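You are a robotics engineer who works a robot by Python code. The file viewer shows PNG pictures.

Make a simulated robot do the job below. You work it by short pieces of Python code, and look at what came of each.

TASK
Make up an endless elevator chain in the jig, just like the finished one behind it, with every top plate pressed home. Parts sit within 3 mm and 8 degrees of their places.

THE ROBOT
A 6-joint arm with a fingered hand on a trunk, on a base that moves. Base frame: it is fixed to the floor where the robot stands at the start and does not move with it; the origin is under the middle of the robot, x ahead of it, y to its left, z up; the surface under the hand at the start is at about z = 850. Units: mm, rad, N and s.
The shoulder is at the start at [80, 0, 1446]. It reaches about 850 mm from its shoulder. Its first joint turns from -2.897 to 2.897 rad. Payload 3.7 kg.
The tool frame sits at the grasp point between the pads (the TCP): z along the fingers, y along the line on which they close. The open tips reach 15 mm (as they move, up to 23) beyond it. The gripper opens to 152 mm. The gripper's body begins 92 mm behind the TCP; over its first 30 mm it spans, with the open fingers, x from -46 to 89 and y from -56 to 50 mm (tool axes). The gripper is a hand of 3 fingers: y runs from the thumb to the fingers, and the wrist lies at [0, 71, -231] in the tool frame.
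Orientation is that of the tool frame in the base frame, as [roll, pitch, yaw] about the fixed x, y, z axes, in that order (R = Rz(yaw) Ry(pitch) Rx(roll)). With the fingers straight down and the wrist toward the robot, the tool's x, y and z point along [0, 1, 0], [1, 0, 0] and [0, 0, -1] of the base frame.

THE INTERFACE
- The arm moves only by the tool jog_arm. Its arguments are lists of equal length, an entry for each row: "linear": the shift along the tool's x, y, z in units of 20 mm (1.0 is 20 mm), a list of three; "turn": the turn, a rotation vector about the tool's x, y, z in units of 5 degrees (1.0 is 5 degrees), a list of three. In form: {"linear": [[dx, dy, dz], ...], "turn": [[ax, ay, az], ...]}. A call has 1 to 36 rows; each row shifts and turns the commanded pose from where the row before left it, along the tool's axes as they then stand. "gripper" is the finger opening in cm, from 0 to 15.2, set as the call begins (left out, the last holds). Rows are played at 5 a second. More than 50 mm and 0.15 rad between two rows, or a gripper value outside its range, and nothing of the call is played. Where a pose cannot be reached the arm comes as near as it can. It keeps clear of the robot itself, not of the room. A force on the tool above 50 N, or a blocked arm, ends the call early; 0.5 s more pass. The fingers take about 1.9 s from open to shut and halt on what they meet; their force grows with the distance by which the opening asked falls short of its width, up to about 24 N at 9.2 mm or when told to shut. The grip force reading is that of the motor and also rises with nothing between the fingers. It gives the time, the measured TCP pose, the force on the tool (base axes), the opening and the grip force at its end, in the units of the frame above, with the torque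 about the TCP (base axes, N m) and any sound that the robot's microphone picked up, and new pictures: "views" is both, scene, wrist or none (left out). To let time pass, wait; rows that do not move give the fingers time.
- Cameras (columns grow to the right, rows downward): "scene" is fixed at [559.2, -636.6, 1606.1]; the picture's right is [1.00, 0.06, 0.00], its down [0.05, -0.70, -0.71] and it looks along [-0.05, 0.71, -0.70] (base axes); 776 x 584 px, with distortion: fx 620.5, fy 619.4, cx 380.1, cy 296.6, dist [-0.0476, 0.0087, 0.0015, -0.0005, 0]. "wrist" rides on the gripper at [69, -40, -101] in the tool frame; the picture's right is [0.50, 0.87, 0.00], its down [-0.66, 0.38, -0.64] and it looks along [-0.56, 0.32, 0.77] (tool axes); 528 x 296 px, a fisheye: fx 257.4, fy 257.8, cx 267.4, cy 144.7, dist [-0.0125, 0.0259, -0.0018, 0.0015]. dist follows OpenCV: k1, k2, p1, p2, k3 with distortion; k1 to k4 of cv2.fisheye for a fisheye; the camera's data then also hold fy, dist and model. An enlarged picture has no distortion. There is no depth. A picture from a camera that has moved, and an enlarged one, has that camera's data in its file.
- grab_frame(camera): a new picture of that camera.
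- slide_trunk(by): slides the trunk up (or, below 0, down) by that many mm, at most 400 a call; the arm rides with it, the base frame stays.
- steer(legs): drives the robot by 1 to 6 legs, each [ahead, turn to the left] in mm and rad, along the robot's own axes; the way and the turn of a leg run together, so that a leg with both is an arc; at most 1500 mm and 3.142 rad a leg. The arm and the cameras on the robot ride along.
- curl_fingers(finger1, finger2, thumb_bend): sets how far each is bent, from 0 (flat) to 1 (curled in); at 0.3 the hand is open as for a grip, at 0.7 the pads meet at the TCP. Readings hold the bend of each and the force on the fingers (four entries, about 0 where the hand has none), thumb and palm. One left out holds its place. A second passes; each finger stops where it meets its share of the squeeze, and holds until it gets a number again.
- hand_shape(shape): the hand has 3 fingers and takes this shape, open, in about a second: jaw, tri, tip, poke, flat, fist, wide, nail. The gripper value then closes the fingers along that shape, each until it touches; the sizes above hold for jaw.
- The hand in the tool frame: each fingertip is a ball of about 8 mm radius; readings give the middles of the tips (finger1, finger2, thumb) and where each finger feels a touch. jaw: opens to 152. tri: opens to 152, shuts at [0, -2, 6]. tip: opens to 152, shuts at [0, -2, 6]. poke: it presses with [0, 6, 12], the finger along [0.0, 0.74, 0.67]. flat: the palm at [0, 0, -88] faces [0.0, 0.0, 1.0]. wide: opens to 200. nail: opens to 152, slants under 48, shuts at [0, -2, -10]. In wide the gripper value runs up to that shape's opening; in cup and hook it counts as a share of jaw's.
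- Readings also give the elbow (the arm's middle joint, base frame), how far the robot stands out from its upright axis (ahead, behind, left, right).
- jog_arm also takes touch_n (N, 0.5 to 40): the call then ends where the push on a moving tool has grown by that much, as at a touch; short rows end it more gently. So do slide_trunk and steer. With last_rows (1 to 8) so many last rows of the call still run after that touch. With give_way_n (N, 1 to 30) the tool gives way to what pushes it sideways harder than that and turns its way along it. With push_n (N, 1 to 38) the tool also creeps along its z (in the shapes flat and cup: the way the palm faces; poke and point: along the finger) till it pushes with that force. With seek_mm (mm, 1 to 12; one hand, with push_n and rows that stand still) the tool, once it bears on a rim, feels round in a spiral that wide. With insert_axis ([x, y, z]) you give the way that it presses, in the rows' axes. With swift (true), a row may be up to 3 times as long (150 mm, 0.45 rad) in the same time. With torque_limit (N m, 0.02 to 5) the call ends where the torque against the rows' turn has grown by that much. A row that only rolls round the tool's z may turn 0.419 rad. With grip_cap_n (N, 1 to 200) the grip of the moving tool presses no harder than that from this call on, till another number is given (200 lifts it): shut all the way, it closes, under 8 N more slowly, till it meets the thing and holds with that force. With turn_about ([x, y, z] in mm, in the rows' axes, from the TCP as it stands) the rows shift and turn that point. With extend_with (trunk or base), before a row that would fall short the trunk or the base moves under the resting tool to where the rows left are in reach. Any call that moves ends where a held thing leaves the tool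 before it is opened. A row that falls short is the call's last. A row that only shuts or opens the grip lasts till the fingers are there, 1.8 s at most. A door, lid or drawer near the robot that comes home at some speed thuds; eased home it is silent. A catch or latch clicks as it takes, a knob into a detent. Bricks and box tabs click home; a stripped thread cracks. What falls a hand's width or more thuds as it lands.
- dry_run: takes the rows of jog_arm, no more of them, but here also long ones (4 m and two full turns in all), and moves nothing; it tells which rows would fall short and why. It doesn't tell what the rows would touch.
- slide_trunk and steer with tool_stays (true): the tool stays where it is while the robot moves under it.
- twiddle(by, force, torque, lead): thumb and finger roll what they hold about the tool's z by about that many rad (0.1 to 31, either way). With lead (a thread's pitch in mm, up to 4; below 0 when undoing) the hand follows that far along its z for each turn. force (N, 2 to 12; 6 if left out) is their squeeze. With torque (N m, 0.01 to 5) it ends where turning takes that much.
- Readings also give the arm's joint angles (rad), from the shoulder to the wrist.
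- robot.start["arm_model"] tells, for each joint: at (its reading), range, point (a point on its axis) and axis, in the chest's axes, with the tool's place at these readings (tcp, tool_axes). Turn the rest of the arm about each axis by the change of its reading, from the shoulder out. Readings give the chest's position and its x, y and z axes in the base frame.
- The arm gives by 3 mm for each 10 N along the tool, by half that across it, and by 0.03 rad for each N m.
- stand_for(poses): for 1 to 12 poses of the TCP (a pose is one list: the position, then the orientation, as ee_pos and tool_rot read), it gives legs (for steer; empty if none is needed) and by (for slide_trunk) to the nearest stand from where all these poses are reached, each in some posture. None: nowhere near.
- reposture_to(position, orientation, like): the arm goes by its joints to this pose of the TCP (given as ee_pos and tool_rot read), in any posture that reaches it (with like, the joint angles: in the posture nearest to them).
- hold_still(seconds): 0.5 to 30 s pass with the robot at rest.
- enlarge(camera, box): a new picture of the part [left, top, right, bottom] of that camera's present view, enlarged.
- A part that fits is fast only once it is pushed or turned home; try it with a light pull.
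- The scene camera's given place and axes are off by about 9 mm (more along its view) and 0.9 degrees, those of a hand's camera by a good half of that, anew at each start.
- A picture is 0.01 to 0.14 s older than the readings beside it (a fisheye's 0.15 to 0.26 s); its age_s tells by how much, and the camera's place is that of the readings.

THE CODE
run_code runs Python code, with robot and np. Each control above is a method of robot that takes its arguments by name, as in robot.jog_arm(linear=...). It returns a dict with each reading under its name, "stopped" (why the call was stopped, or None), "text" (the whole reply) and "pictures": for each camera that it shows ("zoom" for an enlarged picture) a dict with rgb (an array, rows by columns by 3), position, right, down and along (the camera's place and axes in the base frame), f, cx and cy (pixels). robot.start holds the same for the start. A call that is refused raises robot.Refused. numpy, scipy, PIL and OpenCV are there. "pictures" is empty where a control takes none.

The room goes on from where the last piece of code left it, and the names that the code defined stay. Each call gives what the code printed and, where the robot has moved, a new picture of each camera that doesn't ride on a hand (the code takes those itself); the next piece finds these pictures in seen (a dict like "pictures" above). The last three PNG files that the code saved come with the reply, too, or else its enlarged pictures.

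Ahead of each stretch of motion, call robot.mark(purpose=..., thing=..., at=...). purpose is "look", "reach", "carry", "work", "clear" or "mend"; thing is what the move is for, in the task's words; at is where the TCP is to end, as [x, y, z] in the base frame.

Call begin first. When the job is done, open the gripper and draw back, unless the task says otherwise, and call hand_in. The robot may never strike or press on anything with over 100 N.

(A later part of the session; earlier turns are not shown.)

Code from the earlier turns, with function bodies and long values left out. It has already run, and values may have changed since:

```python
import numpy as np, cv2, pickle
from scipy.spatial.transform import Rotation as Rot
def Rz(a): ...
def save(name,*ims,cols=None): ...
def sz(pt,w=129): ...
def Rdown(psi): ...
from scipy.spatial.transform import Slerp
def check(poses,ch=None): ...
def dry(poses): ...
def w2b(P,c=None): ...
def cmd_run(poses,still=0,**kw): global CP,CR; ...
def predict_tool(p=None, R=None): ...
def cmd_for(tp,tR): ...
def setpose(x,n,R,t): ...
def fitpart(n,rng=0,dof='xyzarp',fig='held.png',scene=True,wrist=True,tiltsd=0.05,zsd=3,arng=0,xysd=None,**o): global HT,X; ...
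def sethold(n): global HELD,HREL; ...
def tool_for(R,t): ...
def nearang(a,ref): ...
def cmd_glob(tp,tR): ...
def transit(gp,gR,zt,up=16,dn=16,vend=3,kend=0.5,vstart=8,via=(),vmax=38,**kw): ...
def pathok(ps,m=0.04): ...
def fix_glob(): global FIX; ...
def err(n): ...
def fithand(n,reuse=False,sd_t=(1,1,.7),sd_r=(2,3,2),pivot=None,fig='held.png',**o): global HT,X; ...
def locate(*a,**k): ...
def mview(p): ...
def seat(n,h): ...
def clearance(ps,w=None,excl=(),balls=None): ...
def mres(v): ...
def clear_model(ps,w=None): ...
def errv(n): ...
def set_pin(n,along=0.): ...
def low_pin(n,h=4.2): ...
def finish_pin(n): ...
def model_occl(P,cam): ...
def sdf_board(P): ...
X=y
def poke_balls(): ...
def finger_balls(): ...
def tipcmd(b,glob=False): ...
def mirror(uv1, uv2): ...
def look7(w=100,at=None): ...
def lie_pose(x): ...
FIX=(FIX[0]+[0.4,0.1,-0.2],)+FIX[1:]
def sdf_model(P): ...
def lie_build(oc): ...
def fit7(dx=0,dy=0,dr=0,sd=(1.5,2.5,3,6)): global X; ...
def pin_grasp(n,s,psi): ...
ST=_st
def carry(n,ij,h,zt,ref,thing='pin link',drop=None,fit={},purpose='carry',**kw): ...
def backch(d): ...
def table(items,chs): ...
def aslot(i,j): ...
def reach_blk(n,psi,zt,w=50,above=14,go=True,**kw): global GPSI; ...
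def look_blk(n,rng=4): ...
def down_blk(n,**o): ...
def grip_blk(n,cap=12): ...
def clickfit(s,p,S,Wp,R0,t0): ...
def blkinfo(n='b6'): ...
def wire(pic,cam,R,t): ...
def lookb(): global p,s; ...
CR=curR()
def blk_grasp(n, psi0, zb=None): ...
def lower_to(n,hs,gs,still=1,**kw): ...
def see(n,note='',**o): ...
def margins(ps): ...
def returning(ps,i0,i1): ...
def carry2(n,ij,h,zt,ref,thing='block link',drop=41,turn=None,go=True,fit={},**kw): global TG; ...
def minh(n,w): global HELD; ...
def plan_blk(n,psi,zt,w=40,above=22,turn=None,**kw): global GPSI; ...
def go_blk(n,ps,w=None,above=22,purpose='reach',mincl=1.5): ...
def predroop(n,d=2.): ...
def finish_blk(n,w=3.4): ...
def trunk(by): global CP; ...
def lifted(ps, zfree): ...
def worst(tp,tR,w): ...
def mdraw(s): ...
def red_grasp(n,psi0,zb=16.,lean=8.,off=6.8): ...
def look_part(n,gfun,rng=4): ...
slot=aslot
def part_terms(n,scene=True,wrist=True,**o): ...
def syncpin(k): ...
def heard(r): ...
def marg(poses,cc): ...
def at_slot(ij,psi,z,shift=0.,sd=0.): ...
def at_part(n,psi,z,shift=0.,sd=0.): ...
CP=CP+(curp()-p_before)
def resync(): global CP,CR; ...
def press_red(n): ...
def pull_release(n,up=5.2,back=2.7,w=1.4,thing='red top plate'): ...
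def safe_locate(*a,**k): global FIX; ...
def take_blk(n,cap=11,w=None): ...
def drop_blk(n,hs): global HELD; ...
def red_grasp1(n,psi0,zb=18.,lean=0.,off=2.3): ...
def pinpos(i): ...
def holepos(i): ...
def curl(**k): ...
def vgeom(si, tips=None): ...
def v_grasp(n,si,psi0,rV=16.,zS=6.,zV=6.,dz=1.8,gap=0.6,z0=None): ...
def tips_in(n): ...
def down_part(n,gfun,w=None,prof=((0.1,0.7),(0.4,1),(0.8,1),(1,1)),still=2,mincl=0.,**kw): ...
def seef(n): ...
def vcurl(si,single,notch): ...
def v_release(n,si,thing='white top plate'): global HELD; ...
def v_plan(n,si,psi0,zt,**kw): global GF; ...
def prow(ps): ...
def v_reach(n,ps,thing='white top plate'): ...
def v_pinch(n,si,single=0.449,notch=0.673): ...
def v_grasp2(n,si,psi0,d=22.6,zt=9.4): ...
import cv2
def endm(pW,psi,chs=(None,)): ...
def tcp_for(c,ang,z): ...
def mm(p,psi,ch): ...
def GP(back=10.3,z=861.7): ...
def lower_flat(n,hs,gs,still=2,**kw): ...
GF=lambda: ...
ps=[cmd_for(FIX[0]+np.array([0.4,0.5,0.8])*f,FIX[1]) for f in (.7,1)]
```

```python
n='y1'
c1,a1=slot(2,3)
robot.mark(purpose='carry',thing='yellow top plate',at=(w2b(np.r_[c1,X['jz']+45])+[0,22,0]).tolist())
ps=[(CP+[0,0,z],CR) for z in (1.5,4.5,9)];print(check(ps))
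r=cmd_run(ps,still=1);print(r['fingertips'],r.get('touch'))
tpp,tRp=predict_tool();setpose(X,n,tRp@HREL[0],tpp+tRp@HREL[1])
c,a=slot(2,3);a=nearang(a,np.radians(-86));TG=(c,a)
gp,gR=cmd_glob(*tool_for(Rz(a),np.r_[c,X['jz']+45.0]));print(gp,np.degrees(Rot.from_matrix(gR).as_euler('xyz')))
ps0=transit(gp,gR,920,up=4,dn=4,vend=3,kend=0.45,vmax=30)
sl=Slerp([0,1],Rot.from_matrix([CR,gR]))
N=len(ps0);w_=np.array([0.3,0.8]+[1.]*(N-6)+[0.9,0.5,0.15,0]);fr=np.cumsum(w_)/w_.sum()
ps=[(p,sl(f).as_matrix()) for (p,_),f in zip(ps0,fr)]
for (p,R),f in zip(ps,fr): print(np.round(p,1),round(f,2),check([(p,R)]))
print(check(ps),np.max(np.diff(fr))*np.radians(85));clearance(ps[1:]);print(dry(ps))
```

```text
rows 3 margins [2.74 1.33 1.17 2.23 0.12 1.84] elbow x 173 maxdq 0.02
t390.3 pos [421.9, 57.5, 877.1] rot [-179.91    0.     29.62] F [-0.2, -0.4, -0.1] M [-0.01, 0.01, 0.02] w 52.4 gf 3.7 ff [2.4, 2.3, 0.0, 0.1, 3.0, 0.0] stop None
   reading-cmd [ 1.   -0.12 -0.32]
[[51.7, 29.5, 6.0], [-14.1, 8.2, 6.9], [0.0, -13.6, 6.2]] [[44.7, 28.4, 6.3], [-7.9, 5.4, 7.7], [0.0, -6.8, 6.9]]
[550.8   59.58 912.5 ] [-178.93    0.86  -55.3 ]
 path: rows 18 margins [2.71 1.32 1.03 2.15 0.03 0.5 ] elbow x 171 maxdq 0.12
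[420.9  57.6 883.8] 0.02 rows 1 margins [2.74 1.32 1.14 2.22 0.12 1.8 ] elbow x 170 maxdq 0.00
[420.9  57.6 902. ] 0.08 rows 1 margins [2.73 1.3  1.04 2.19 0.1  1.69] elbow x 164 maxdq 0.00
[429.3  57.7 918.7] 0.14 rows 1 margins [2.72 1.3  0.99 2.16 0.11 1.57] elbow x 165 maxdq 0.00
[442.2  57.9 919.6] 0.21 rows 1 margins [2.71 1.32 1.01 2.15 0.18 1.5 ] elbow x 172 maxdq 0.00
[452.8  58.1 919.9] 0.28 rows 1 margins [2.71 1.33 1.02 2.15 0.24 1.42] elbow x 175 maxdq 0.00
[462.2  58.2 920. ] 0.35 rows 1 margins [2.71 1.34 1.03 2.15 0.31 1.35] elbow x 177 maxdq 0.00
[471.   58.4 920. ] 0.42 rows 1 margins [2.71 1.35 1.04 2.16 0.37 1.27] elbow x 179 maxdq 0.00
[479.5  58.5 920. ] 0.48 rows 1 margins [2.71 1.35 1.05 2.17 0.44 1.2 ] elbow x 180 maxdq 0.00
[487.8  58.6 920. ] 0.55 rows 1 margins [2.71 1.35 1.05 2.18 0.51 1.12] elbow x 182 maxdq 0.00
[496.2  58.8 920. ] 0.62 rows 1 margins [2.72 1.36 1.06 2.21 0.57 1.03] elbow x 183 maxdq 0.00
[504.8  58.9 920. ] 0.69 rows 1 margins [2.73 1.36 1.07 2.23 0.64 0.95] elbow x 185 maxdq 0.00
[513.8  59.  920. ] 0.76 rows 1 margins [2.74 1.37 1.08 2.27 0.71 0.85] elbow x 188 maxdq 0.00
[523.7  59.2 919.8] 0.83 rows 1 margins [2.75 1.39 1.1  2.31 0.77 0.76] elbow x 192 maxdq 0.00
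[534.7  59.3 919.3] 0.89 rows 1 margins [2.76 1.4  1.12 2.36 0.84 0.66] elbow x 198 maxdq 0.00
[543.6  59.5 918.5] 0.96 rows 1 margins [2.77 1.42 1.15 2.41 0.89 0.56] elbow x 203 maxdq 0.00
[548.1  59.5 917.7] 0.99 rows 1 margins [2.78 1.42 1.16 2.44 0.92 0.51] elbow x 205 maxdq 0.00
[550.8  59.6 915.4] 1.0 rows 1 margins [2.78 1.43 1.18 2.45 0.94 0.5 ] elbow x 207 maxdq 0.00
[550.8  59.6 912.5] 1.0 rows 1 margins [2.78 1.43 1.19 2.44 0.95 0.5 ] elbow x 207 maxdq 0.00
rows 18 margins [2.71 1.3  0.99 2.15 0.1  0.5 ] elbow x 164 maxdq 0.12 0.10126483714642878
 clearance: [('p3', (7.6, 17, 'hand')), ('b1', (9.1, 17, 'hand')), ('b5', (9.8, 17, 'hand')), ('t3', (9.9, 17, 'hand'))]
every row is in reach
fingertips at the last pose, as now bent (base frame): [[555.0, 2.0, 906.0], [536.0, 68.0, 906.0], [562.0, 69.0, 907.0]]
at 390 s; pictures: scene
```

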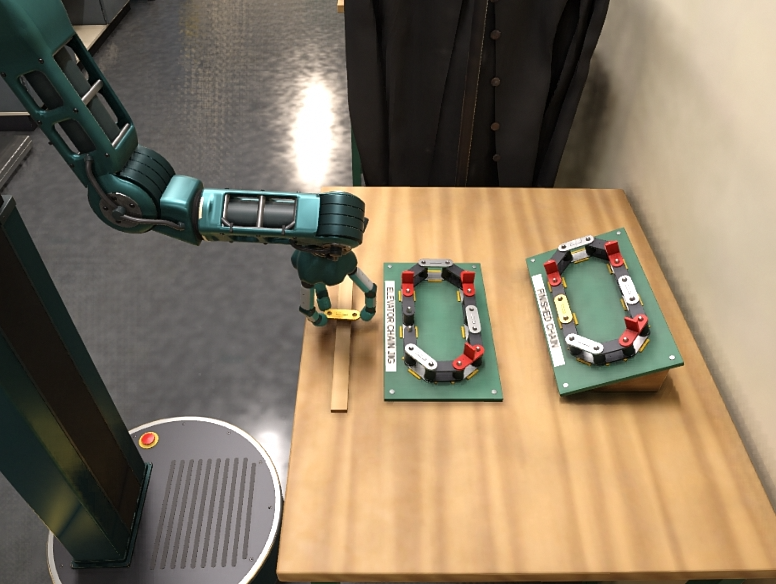

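```python
robot.mark(purpose='carry',thing='yellow top plate',at=(ps[-1][0]-[0,0,10]).tolist())
r=cmd_run(ps,still=3);print('  tips',r['fingertips'],r.get('touch'));assert not r['stopped'],r['stopped']
fix_glob();locate('hover '+n);fithand(n,sd_r=(3,2,1.5),sd_t=(1,1,1.2),pivot=(0,0,1.5));sethold(n);err(n)
from PIL import Image
im=Image.open('held.png');im.resize((im.width*3//4,im.height*3//4)).save('h3.png')
```

```text
t394.8 pos [551.6, 61.4, 912.8] rot [-178.88    0.8   -55.18] F [0.3, -0.3, 0.0] M [-0.01, 0.01, 0.0] w 52.3 gf 3.9 ff [2.4, 2.2, 0.1, 0.0, 2.9, 0.0] stop None
   reading-cmd [0.8  1.82 0.3 ]
  tips [[51.7, 29.5, 6.0], [-14.1, 8.2, 6.9], [0.0, -13.6, 6.2]] [[44.7, 28.3, 6.2], [-7.7, 5.3, 7.8], [-0.5, -7.5, 6.7]]
  fit n 822 inl 0.85 med 0.33 [0.16, 0.65, 0.16, 0.93, 0.41, 0.65, 0.35, 0.18, 1.1, 0.33, 0.02, 0.31, 0.29, None, 0.52, 0.46, 0.26, 0.11, 0.65, 0.14, 0.33, 0.74, 0.35, None, 0.22, 0.48, 0.44, 0.53, 0.28, 0.32, 0.46, 0.24, 0.89]
  tool in W [560.74  60.65 910.22] [-178.88    1.01  -56.06] vs predicted [-1.19  1.79 -0.11] [3.18 1.42 1.78]
  fit n 160 inl 0.88 med 0.40 [0.45, 0.44, 0.54, 0.38]
  y1 moved [-1.11 -0.59 -1.06] dyaw -0.74 | pos [560.5   38.18 899.76] yaw -86.68 roll 4.90 pitch 0.77 sd [0.06 0.04 0.09 0.18 0.18 0.26]
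  in tool: centre [18.69 12.93  9.88] axis 30.6 up [-0.05  0.06 -1.  ]
  err along -1.38 across -2.18 yaw -0.64 height 43.76 roll 4.90 pitch 0.77
at 395 s; pictures: scene, h3.png
```

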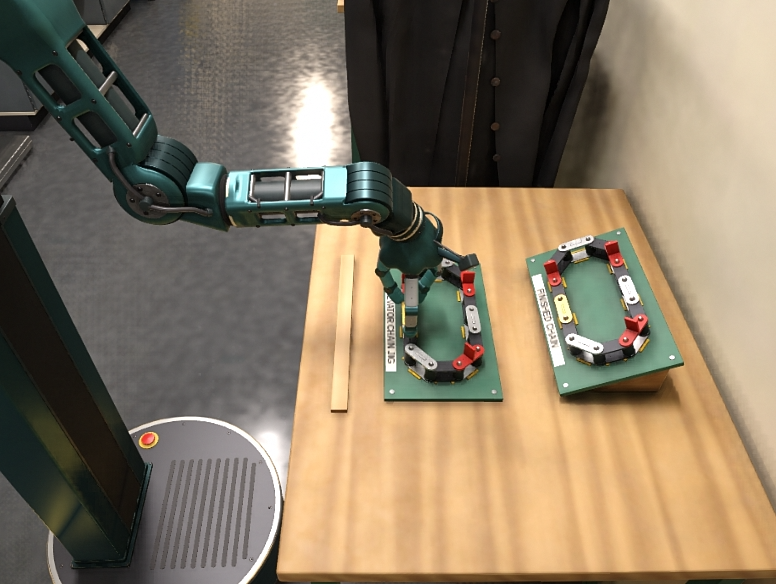

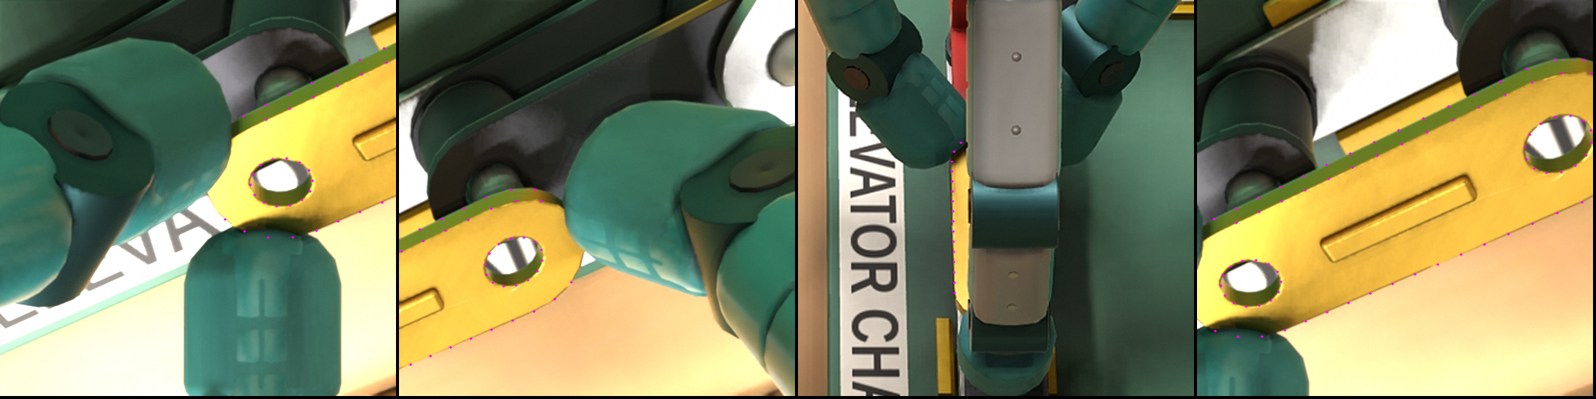

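```python
def small(f='held.png',o='h3.png'):
    im=Image.open(f);k=min(1,1580/im.width);im.resize((int(im.width*k),int(im.height*k))).save(o)
lower_flat(n,[42.8,41.6,40.6,40.0],[.4,.85,1,1]);see(n,pivot=(0,0,1.5),sd_r=(2.5,1,1));small()
```

```text
t396.1 pos [553.4, 60.5, 908.4] rot [-179.28    1.09  -54.66] F [0.6, 0.4, -0.8] M [-0.02, 0.02, -0.01] w 52.3 gf 3.9 ff [2.4, 2.1, 0.1, 0.0, 2.9, 0.1] stop None
   reading-cmd [ 0.5   2.08 -0.38]
  touch [[44.6, 27.8, 5.5], [-8.1, 4.4, 8.6], [-0.2, -6.9, 6.5]]
  fit n 794 inl 0.84 med 0.38 [0.12, 0.67, 0.14, 0.87, 0.45, 0.7, 0.41, 0.32, 1.38, 0.08, None, 0.65, 0.32, None, 0.71, 0.34, 1.83, 0.22, 0.2, 0.75, 0.07, 0.32, 0.67, 0.41, None, 0.29, 0.56, 0.32, 0.38, 0.27, 0.7, 0.87, 0.57, 1.34]
  tool in W [563.25  59.27 907.13] [-179.28    1.29  -55.56] vs predicted [ 0.41 -0.17  0.67] [-0.    8.55 -2.35]
  fit n 160 inl 0.93 med 0.37 [0.49, 0.36, 0.19, 0.41]
  y1 moved [ 0.41 -0.05  0.58] dyaw 0.48 | pos [563.54  36.76 897.25] yaw -85.69 roll 5.21 pitch 0.25 sd [0.04 0.03 0.06 0.14 0.16 0.21]
  in tool: centre [18.95 12.61  9.3 ] axis 30.1 up [-0.06  0.07 -1.  ]
  err along 0.25 across 0.75 yaw 0.34 height 41.25 roll 5.21 pitch 0.25
at 396 s; pictures: scene, h3.png
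```

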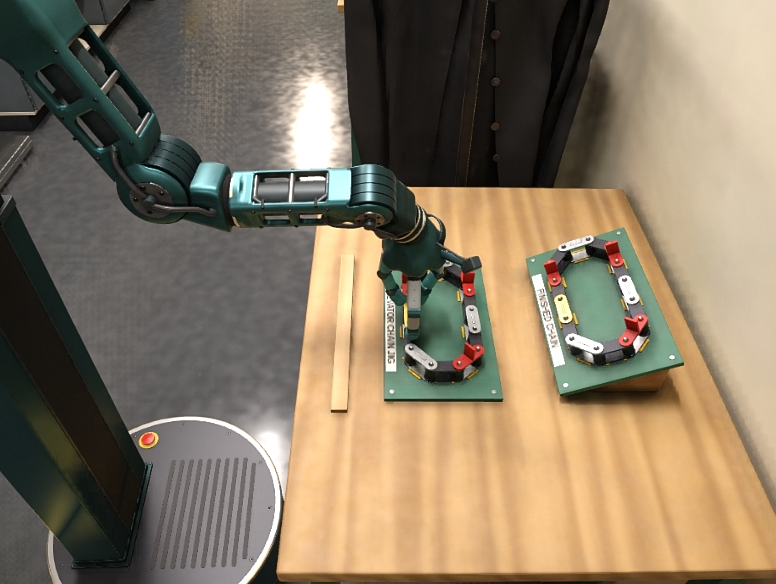

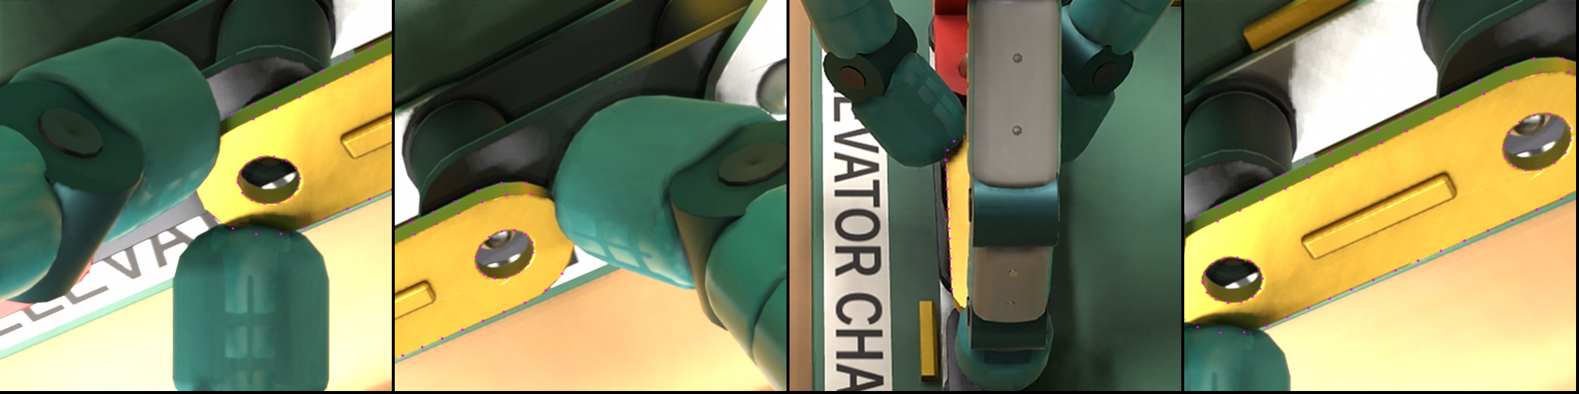

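```python
lower_flat(n,[39.8,38,36.4,35.4],[.7,.7,.7,.7]);see(n,pivot=(0,0,1.5),sd_r=(2.5,1,1));small()
```

```text
t397.7 pos [554.0, 59.1, 903.8] rot [-179.16    0.92  -54.66] F [-1.0, -0.8, 1.7] M [-0.09, 0.0, 0.01] w 53.7 gf 3.2 ff [3.0, 1.9, 0.0, 0.0, 1.5, 0.0] stop None
   reading-cmd [1.48 0.54 0.81]
  touch [[47.8, 30.2, 10.2], [-7.7, 5.3, 7.1], [0.4, -8.7, 6.6]]
  fit n 763 inl 0.82 med 0.38 [0.16, 0.7, 0.13, 0.72, 0.45, 0.69, 1.62, 0.38, 1.33, 0.52, 0.38, None, 0.41, 0.33, None, 0.61, 0.31, 1.84, 0.21, 0.13, 0.73, 0.05, 0.26, 0.75, 0.38, None, 0.15, 0.86, 0.45, 0.61, 0.04, 1.35, 0.55, 0.45]
  tool in W [563.23  59.21 901.27] [-179.32    1.12  -55.59] vs predicted [ 0.36 -0.21 -0.01] [-2.75 -1.03  3.63]
  fit n 162 inl 0.92 med 0.43 [0.51, 0.46, 0.5, 0.3]
  y1 moved [ 0.35  0.33 -0.07] dyaw -0.57 | pos [563.87  37.   891.39] yaw -86.29 roll -2.28 pitch -0.48 sd [0.08 0.04 0.12 0.16 0.23 0.27]
  in tool: centre [18.88 12.14  9.38] axis 30.7 up [-0.01 -0.05 -1.  ]
  err along 0.03 across 1.09 yaw -0.25 height 35.39 roll -2.28 pitch -0.48
at 398 s; pictures: scene, h3.png
```

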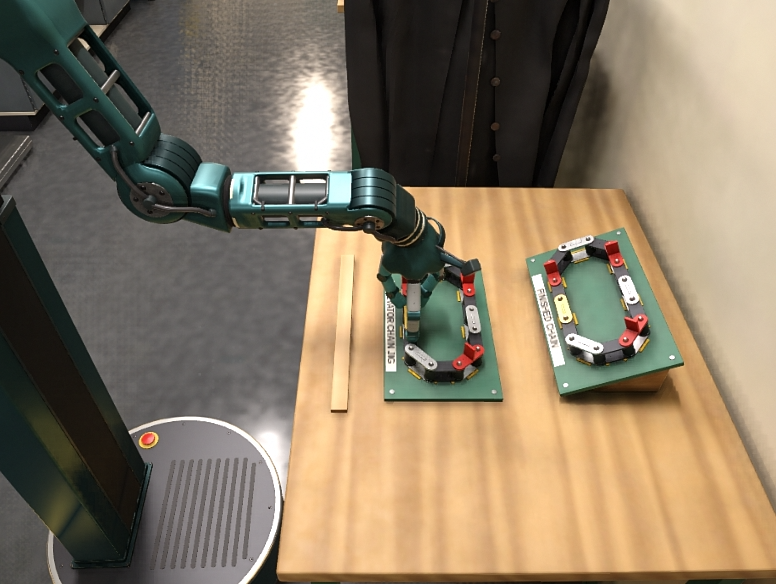

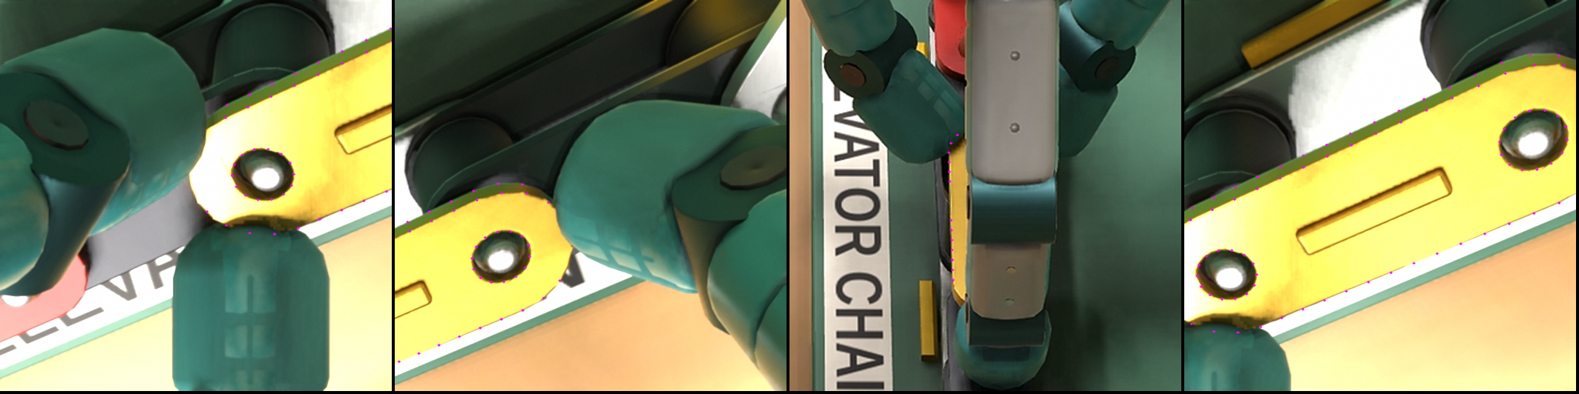

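```python
robot.mark(purpose='clear',thing='yellow top plate',at=CP.tolist())
vcurl(0,0.41,0.64)
HELD=None;c,a=TG;setpose(X,n,Rz(a),np.r_[c,X['jz']+31.5])
locate('open '+n,excl=[n]);fithand(n,pivot=(0,0,0),sd_t=(.6,.6,1.5),sd_r=(2,2,1));err(n);tips_in(n);small()
```

```text
t399.0 pos [554.0, 58.7, 903.6] rot [-179.16    0.92  -54.66] F [-0.1, -0.6, 0.7] M [-0.06, -0.02, -0.01] w 61.4 gf 0.3 ff [0.8, 0.0, 0.1, 0.1, 0.1, 0.0] stop None
  bend [0.41, 0.64, 0.64] tips [[55.4, 31.7, 4.8], [-17.4, 10.3, 6.1], [-0.1, -21.5, 5.8]] r [63.8 20.2 21.5] touch [[57.3, 35.6, 14.8], None, None] heard None
  fit n 809 inl 0.84 med 0.39 [0.17, 0.75, 0.39, 0.1, 0.93, 0.43, 0.7, 1.24, 0.33, 1.15, 0.74, 0.3, None, 0.53, 0.56, None, 0.71, 0.19, 1.8, 0.28, 0.18, 0.72, 0.06, 0.39, 0.7, 0.35, None, 0.23, 0.59, 0.65, 0.39, 0.1, 0.6, 0.61, 0.3]
  tool in W [563.13  59.21 901.07] [-179.37    1.11  -55.57] vs predicted [-0.1  -0.01 -0.2 ] [-0.65  0.56  0.44]
  fit n 128 inl 0.93 med 0.36 [0.5, 0.37, 0.25, 0.32]
  y1 moved [ 0.06 -0.06 -0.69] dyaw -0.76 | pos [562.83  36.89 886.81] yaw -86.79 roll -0.46 pitch -0.15 sd [0.04 0.04 0.06 0.1  0.19 0.16]
  err along 0.07 across 0.05 yaw -0.76 height 30.81 roll -0.46 pitch -0.15
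   tip 0 in plate [41.4  3.1  8. ] centre-to-edge 11.3
   tip 1 in plate [-31.9 -16.4   8.3] centre-to-edge 10.2
   tip 2 in plate [-33.6  19.8   9. ] centre-to-edge 14.0
at 399 s; pictures: scene, h3.png
```

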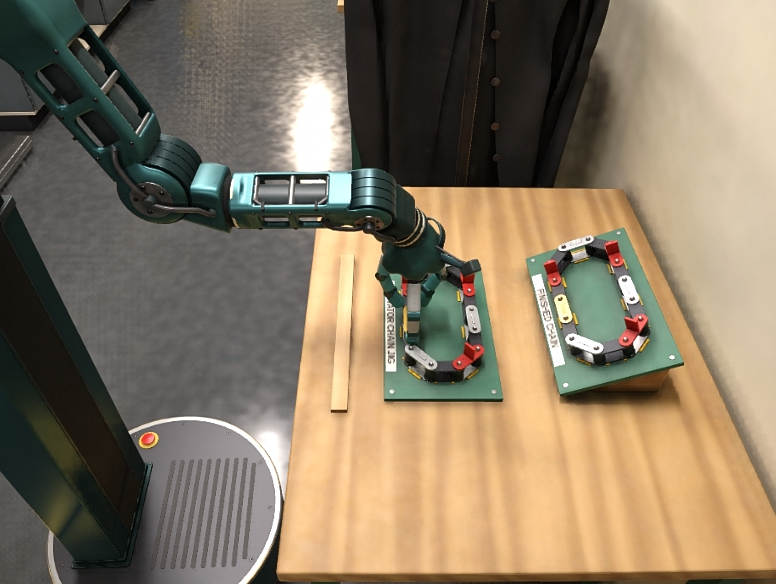

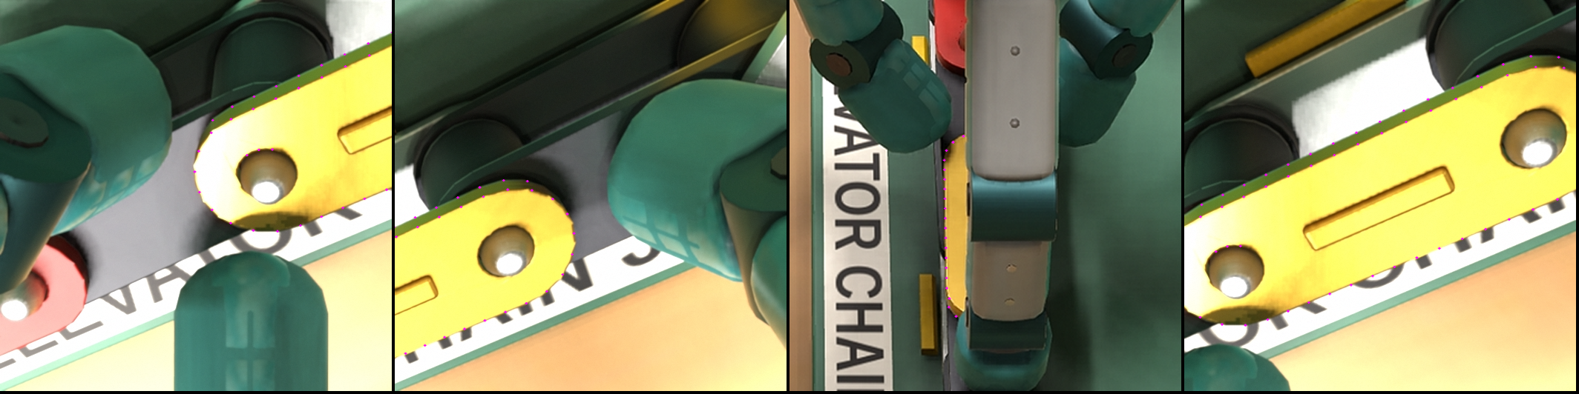

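```python
seat('y1',31.0);print(ST['shape'])
def press_pose(n,psi,z,sh=(0,0)):
    a=X[n+'a'];return np.r_[X[n+'x']+sh[0],X[n+'y']+sh[1],z],Rdown(np.radians(psi))
tp,tR=press_pose('y1',-56,918.5,(-0.2,3))
gp,gR=cmd_for(tp,tR);print(gp,CP)
robot.mark(purpose='reach',thing='yellow top plate',at=(gp-[0,0,14]).tolist())
ps=[(CP+[0,0,z],CR) for z in (3,9,15)]
r=cmd_run(ps,still=0);assert not r['stopped']
p0=CP.copy();sl=Slerp([0,1],Rot.from_matrix([CR,gR]))
ps=[(p0+(gp-p0)*[f,f,1],sl(f).as_matrix()) for f in (.08,.22,.4,.58,.76,.92,1)];pathok(ps)
r=cmd_run(ps,still=3,gripper=0.0,grip_cap_n=10);print(r['fingertips'],r['bend'],r.get('touch'))
locate('over y1');tips_in('y1')
save('a.png',sz(np.array([563,37,895.]),w=110)['rgb'],cv2.resize(robot.grab_frame(camera='wrist')['pictures']['wrist']['rgb'],None,fx=1.5,fy=1.5))
```

```text
fingers
[552.33  39.43 920.23] [552.52  58.56 902.99]
t399.9 pos [552.5, 59.3, 916.5] rot [-178.99    1.09  -54.72] F [-0.9, 0.0, -0.1] M [0.0, 0.01, -0.01] w 59.0 gf 0.0 ff [0.0, 0.0, 0.1, 0.0, 0.0, 0.0] stop None
   reading-cmd [-0.02  0.74 -1.49]
t402.4 pos [552.9, 41.0, 919.6] rot [-179.68    0.17  -55.18] F [-0.2, 1.5, -0.3] M [0.01, 0.03, 0.0] w 5.2 gf 0.0 ff [0.1, 0.0, 0.0, 0.0, 0.1, 0.0] stop None
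   reading-cmd [ 0.57  1.57 -0.63]
[[26.1, 14.8, 6.5], [-6.9, 3.9, 7.6], [0.0, -6.4, 8.1]] [0.58, 0.69, 0.7] None
  fit n 869 inl 0.84 med 0.40 [0.23, 0.62, 0.34, 0.18, 0.71, 0.64, 0.41, 0.72, 0.31, 0.16, 0.5, 0.3, 0.25, 0.54, 0.38, 0.87, 0.33, 0.35, None, 0.29, 0.28, 0.28, 0.89, 0.93, 0.31, 1.43, None, 1.38, 0.13, 0.66, 0.23, 0.62, 0.61, 0.35, None]
  tool in W [561.84  40.21 917.66] [-179.79    0.39  -56.11] vs predicted [-0.79  0.32 -0.84] [ 7.7   0.84 -1.98]
   tip 0 in plate [26.6 -0.2 23.9] centre-to-edge -3.8
   tip 1 in plate [-7.4 -7.7 23.1] centre-to-edge -1.8
   tip 2 in plate [-6.7  4.7 22.6] centre-to-edge -4.8
at 402 s; pictures: scene, a.png
```

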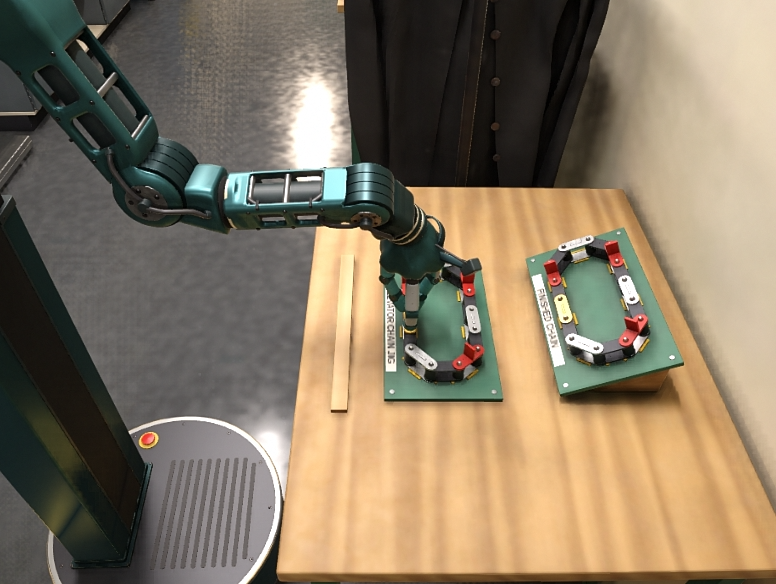

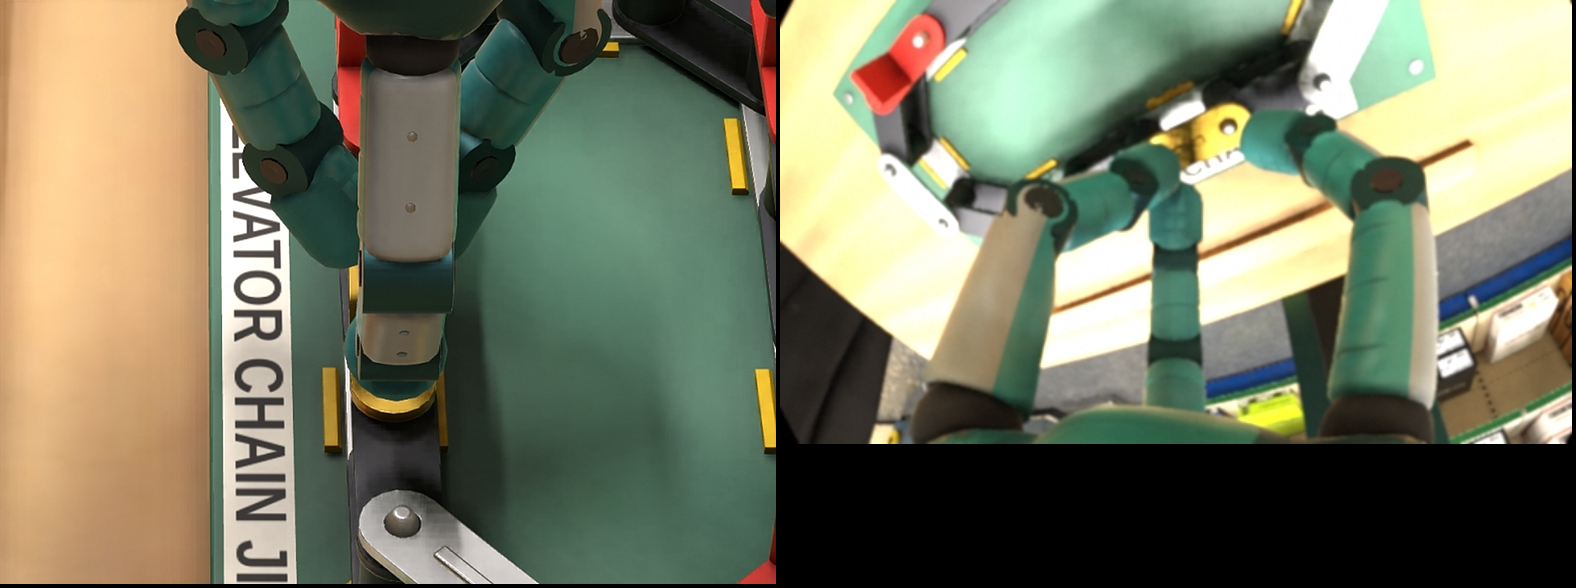

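```python
tp,tR=press_pose('y1',-56,913,(-0.2,3))
p0=FIX[0];sl=Slerp([0,1],Rot.from_matrix([FIX[1],tR]))
ps=[cmd_for(p0+(tp-p0)*f,sl(f).as_matrix()) for f in (.1,.25,.45,.65,.85,1)]
r=cmd_run(ps,still=2,grip_cap_n=10);print(r['fingertips'],r['bend'],r.get('touch'))
locate('over y1');tips_in('y1')
```

```text
t404.4 pos [553.4, 41.4, 914.4] rot [-179.85   -0.17  -55.29] F [0.4, 0.1, 0.3] M [-0.02, 0.01, -0.04] w 0.0 gf 10.4 ff [0.1, 0.0, 0.0, 0.0, 0.0, 0.0] stop None
   reading-cmd [ 0.29  2.27 -1.23]
[[6.4, 4.6, 6.1], [-5.9, 2.7, 7.0], [0.1, -5.6, 7.2]] [0.7, 0.7, 0.7] None
  fit n 835 inl 0.84 med 0.39 [0.15, 0.56, 0.42, 0.13, 0.62, 0.76, 0.55, 0.66, 0.3, 0.15, 0.56, 0.4, 0.24, 0.32, 0.41, None, 0.44, 0.32, 1.49, 0.27, 0.22, 0.18, 0.5, 0.83, 0.35, 1.66, None, 1.09, 0.19, 0.67, 0.06, 0.81, 0.52, 0.43, None]
  tool in W [562.93  39.93 913.36] [-179.93   -0.08  -56.15] vs predicted [0.29 0.04 0.36] [-0.52 -1.78 -2.56]
   tip 0 in plate [ 4.8 -0.4 20.3] centre-to-edge -9.1
   tip 1 in plate [-6.7 -5.1 19.3] centre-to-edge -4.4
   tip 2 in plate [-5.8  5.1 19.2] centre-to-edge -4.4
at 404 s; pictures: scene, 1955_zoom.png, 1956_zoom.png, 1957_zoom.png
```

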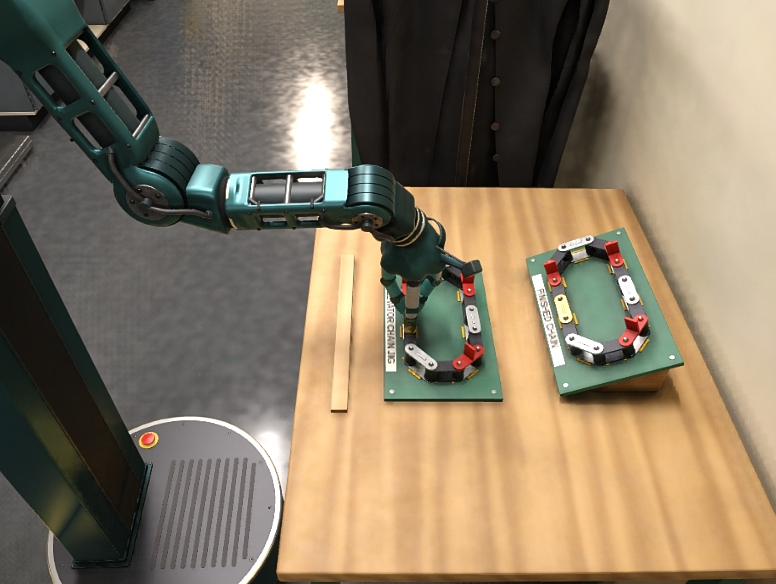

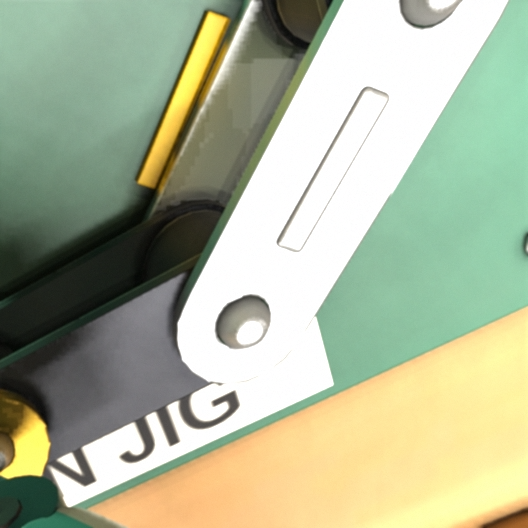

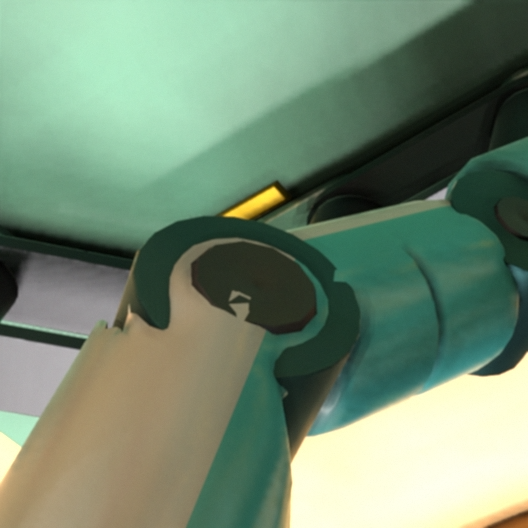

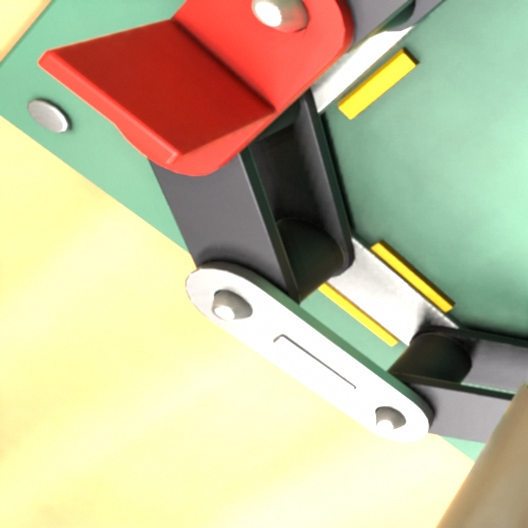

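```python
def press(n,thing,zend=902.0,sh=(0,0),guard=15):
    p0=FIX[0].copy();tp=np.r_[X[n+'x']+sh[0],X[n+'y']+sh[1],zend];R=FIX[1]
    z0=p0[2];zs=[z for z in (z0-2,z0-5,z0-9) if z>909.5]+[908.5,906.5,905,903.5,zend]
    ps=[cmd_for(np.r_[(p0+(tp-p0)*min(1,(i+1)/2))[:2],z],R) for i,z in enumerate(zs)];pathok(ps)
    robot.mark(purpose='work',thing=thing,at=ps[-1][0].tolist())
    r=cmd_run(ps,still=2,touch_n=guard);heard(r);print('  touch',r.get('touch'),r['fingertips']);return r
r=press('y1','yellow top plate',sh=(-0.2,2))
if r['stopped']: resync()
locate('pressed',excl=['y1']);fithand('y1',pivot=(0,0,0),sd_t=(.4,.4,1.5),sd_r=(1,1.5,.6));print('height',X['y1z']-X['jz']);small()
```

```text
t406.2 pos [554.0, 38.8, 907.6] rot [-179.62   -0.57  -55.23] F [-2.0, 1.4, 5.5] M [0.01, 0.04, 0.03] w 0.0 gf 10.0 ff [0.0, 0.0, 0.0, 0.0, 0.0, 0.0] stop None
   reading-cmd [1.17 0.7  3.22]
  heard: snap | F [-2.0, 1.4, 5.5] mean [-1.62, -0.33, 5.17]
  touch None [[6.4, 4.6, 6.1], [-5.9, 2.7, 7.0], [0.1, -5.6, 7.2]]
  fit n 794 inl 0.85 med 0.37 [0.16, 0.61, 0.61, 0.14, 0.48, 0.66, 0.64, 0.29, 0.32, 0.46, None, 0.37, 0.37, 0.25, 0.2, 0.68, 0.04, 0.68, 0.37, 0.45, None, None, 0.1, 0.56, 1.01, 0.22, 0.33, 1.59, 1.2, 0.32, None, 1.07, 0.1, 0.39, 0.44, None]
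  tool in W [562.74  38.43 904.82] [-179.97   -0.53  -56.13] vs predicted [ 0.11 -0.46  2.82] [-6.81 -3.84  0.22]
  fit n 56 inl 0.86 med 0.28 [0.27, 0.3, 0.57, 0.2]
  y1 moved [ 0.01 -0.05 -1.46] dyaw 0.44 | pos [562.84  36.84 885.54] yaw -86.35 roll -0.73 pitch -0.53 sd [0.09 0.06 0.15 0.23 0.36 0.37]
height 29.536823740695922
at 406 s; pictures: scene, h3.png
```

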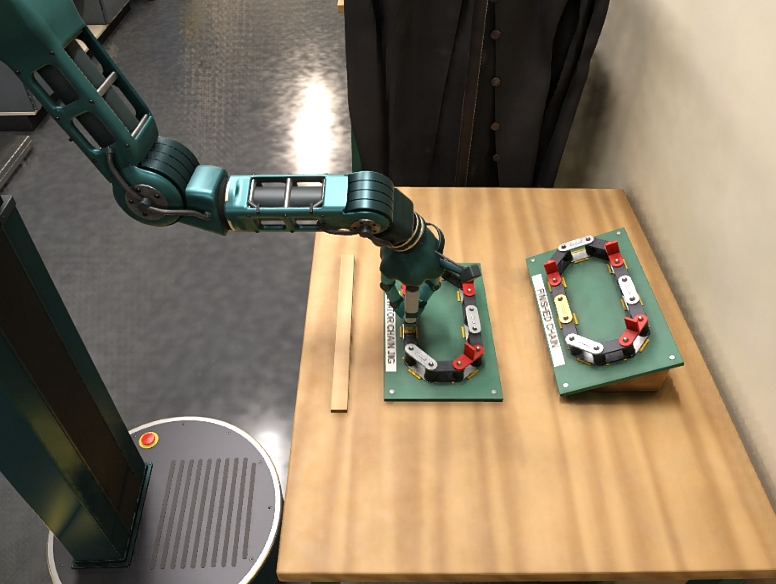

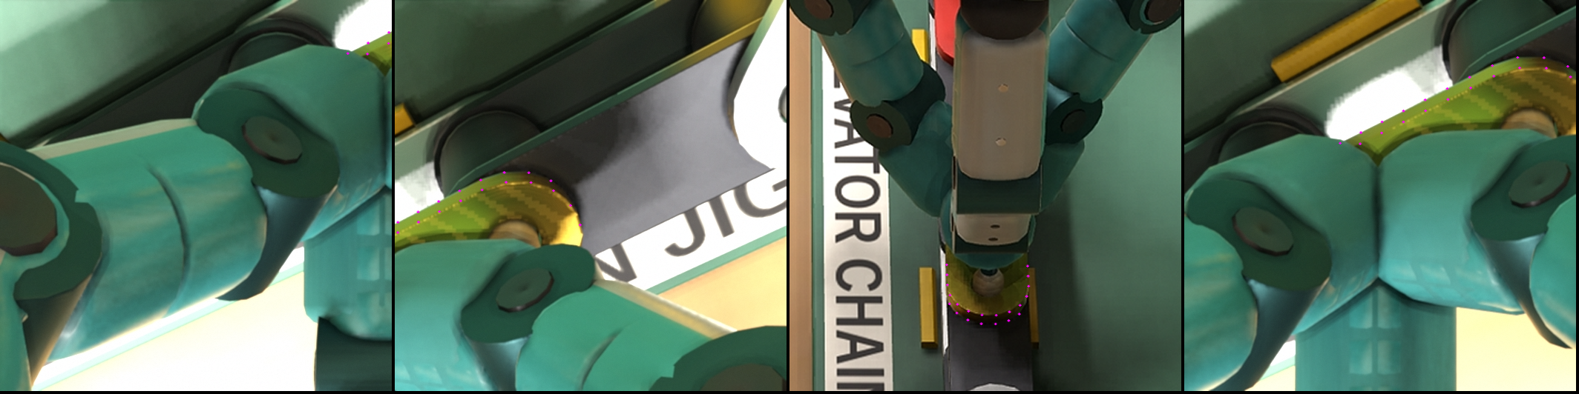

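```python
seat('y1',29.9)
def to_press(n,psi,sh,zt,via=(),go=True,thing='white top plate',zh=914.5):
    tp,tR=press_pose(n,psi,zh,sh);gp,gR=cmd_glob(tp,tR)
    ps=transit(gp,gR,zt,up=12,dn=2,vend=4,via=via,vmax=34);pathok(ps);cl=clearance(ps[1:])
    for p,R in ps: print(np.round(p),end=' ')
    print()
    if not go: return ps
    assert cl[0][1][0]>1.0
    robot.mark(purpose='reach',thing=thing,at=(gp-[0,0,8]).tolist())
    r=cmd_run(ps,still=3);assert not r['stopped'];fix_glob();locate('over '+n);tips_in(n)
ps=to_press('t3',-45,(-1,-1),921,go=False)
```

```text
path: rows 7 margins [2.54 1.44 1.15 2.26 0.76 0.55] elbow x 209 maxdq 0.13
 clearance: [('p3', (-0.9, 1, 'hand')), ('y1', (1.3, 1, 'hand')), ('b1', (6.2, 1, 'hand')), ('p4', (8.1, 4, 'hand'))]
[553.  38. 910.] [555.  28. 918.] [561.   6. 921.] [567. -17. 921.] [570. -31. 920.] [571. -37. 920.] [572. -38. 917.]
at 406 s; pictures: none, as the robot has not moved
```

```python
def to_press(n,psi,sh,zt,via=(),go=True,thing='white top plate',zh=914.5):
    global CP
    tp,tR=press_pose(n,psi,zh,sh);gp,gR=cmd_glob(tp,tR)
    C0=CP.copy();pre=[(C0+[0,0,4],CR),(C0+[0,0,11],CR)]
    CP=pre[-1][0]
    try: ps=transit(gp,gR,zt,up=1,dn=2,vend=4,via=via,vmax=34,vstart=10)
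    finally: CP=C0
    ps=pre+ps;pathok(ps);cl=clearance(ps[1:])
    for p,R in ps: print(np.round(p),end=' ')
    print()
    if not go: return ps
    assert cl[0][1][0]>1.0
    robot.mark(purpose='reach',thing=thing,at=(gp-[0,0,8]).tolist())
    r=cmd_run(ps,still=3);assert not r['stopped'];fix_glob();locate('over '+n);tips_in(n)
to_press('t3',-45,(-1,-1),921)
fitpart('y1',dof='zrp',wrist=True,fig='held.png',zsd=2);print('y1 height',X['y1z']-X['jz']);small()
```

```text
path: rows 6 margins [2.54 1.44 1.15 2.26 0.76 0.54] elbow x 209 maxdq 0.16
 clearance: [('y1', (0.4, 1, 'hand')), ('p3', (0.7, 1, 'hand')), ('b1', (5.3, 1, 'hand')), ('b5', (6.3, 1, 'hand'))]
[553.  38. 908.] [553.  38. 915.] [553.  36. 920.] [558.  18. 921.] [565.  -9. 921.] [569. -28. 920.] [571. -36. 920.] [572. -38. 917.] 
Traceback (most recent call last):
  File "code277", line 15, in <module>
    to_press('t3',-45,(-1,-1),921)
    ~~~~~~~~^^^^^^^^^^^^^^^^^^^^^^
  File "code277", line 12, in to_press
    assert cl[0][1][0]>1.0
           ^^^^^^^^^^^^^^^
AssertionError
at 406 s; pictures: none, as the robot has not moved
```

```python
def to_press(n,psi,sh,zt,via=(),go=True,thing='white top plate',zh=914.5):
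    global CP
    tp,tR=press_pose(n,psi,zh,sh);gp,gR=cmd_glob(tp,tR)
    C0=CP.copy();pre=[(C0+[0,0,4],CR),(C0+[0,0,11],CR)]
    CP=pre[-1][0]
    try:
        ps=transit(gp,gR,zt,up=1,dn=2,vend=4,via=via,vmax=34,vstart=10)
        F0=FIX[0].copy()
    finally: CP=C0
    ps=pre+ps;pathok(ps);cl=clearance(ps[2:])
    import itertools
    worst=min(min((c[1][0] for c in clearance_q([ps[i],ps[i]]) ),default=99) for i in range(2,len(ps))) if False else None
    for p,R in ps: print(np.round(p),end=' ')
    print()
    if not go: return ps
    assert all(c[1][0]>2 or c[1][1]<=1 for c in cl)
    robot.mark(purpose='reach',thing=thing,at=(gp-[0,0,8]).tolist())
    r=cmd_run(ps,still=3);assert not r['stopped'];fix_glob();locate('over '+n);tips_in(n)
to_press('t3',-45,(-1,-1),921)
fitpart('y1',dof='zrp',wrist=True,fig='held.png',zsd=2);print('y1 height',X['y1z']-X['jz']);small()
```

```text
path: rows 6 margins [2.54 1.44 1.15 2.26 0.76 0.54] elbow x 209 maxdq 0.16
 clearance: [('p3', (1.4, 1, 'hand')), ('y1', (2.0, 1, 'hand')), ('b1', (7.0, 1, 'hand')), ('b5', (8.1, 1, 'hand'))]
[553.  38. 908.] [553.  38. 915.] [553.  36. 920.] [558.  18. 921.] [565.  -9. 921.] [569. -28. 920.] [571. -36. 920.] [572. -38. 917.] 
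t408.5 pos [573.0, -37.4, 916.3] rot [-179.79    0.    -44.52] F [-0.1, 0.3, -0.5] M [-0.02, 0.0, 0.01] w 0.0 gf 10.3 ff [0.0, 0.1, 0.1, 0.1, 0.0, 0.1] stop None
   reading-cmd [ 1.32  0.51 -0.26]
  fit n 1462 inl 0.86 med 0.37 [0.36, 0.69, 0.23, 0.3, 0.55, 0.31, 0.42, 0.5, 0.43, 0.27, 0.37, 0.9, 0.64, 0.5, 0.38, 0.22, 0.88, 0.35, None, 1.7, 0.28, 0.63, 0.47, 0.23, 0.39, 0.42, 0.25, 0.34, 0.34, 0.37, 0.84, 0.6, 0.36, 0.79, 0.38, 0.4, 0.59, 0.9, 0.24, 0.57, 0.23, 0.35, 0.34, 0.4, 0.2, 0.26]
  tool in W [580.77 -37.4  915.15] [-179.95    0.1   -45.32] vs predicted [-0.75  2.53  0.65] [ 1.92  0.61 -5.65]
   tip 0 in plate [ 3.9 -4.9 22. ] centre-to-edge -4.6
   tip 1 in plate [-8.3 -2.6 21.2] centre-to-edge -6.9
   tip 2 in plate [-2.   5.5 21. ] centre-to-edge -4.0
  fit n 20 inl 0.80 med 0.22 [0.5, 0.21]
  y1 moved [ 0.    0.   -1.28] dyaw 0.00 | pos [562.84  36.84 884.62] yaw -86.35 roll 0.28 pitch -2.66 sd [0.1  0.37 0.34]
y1 height 28.615879542224548
at 409 s; pictures: scene, held.png, h3.png
```

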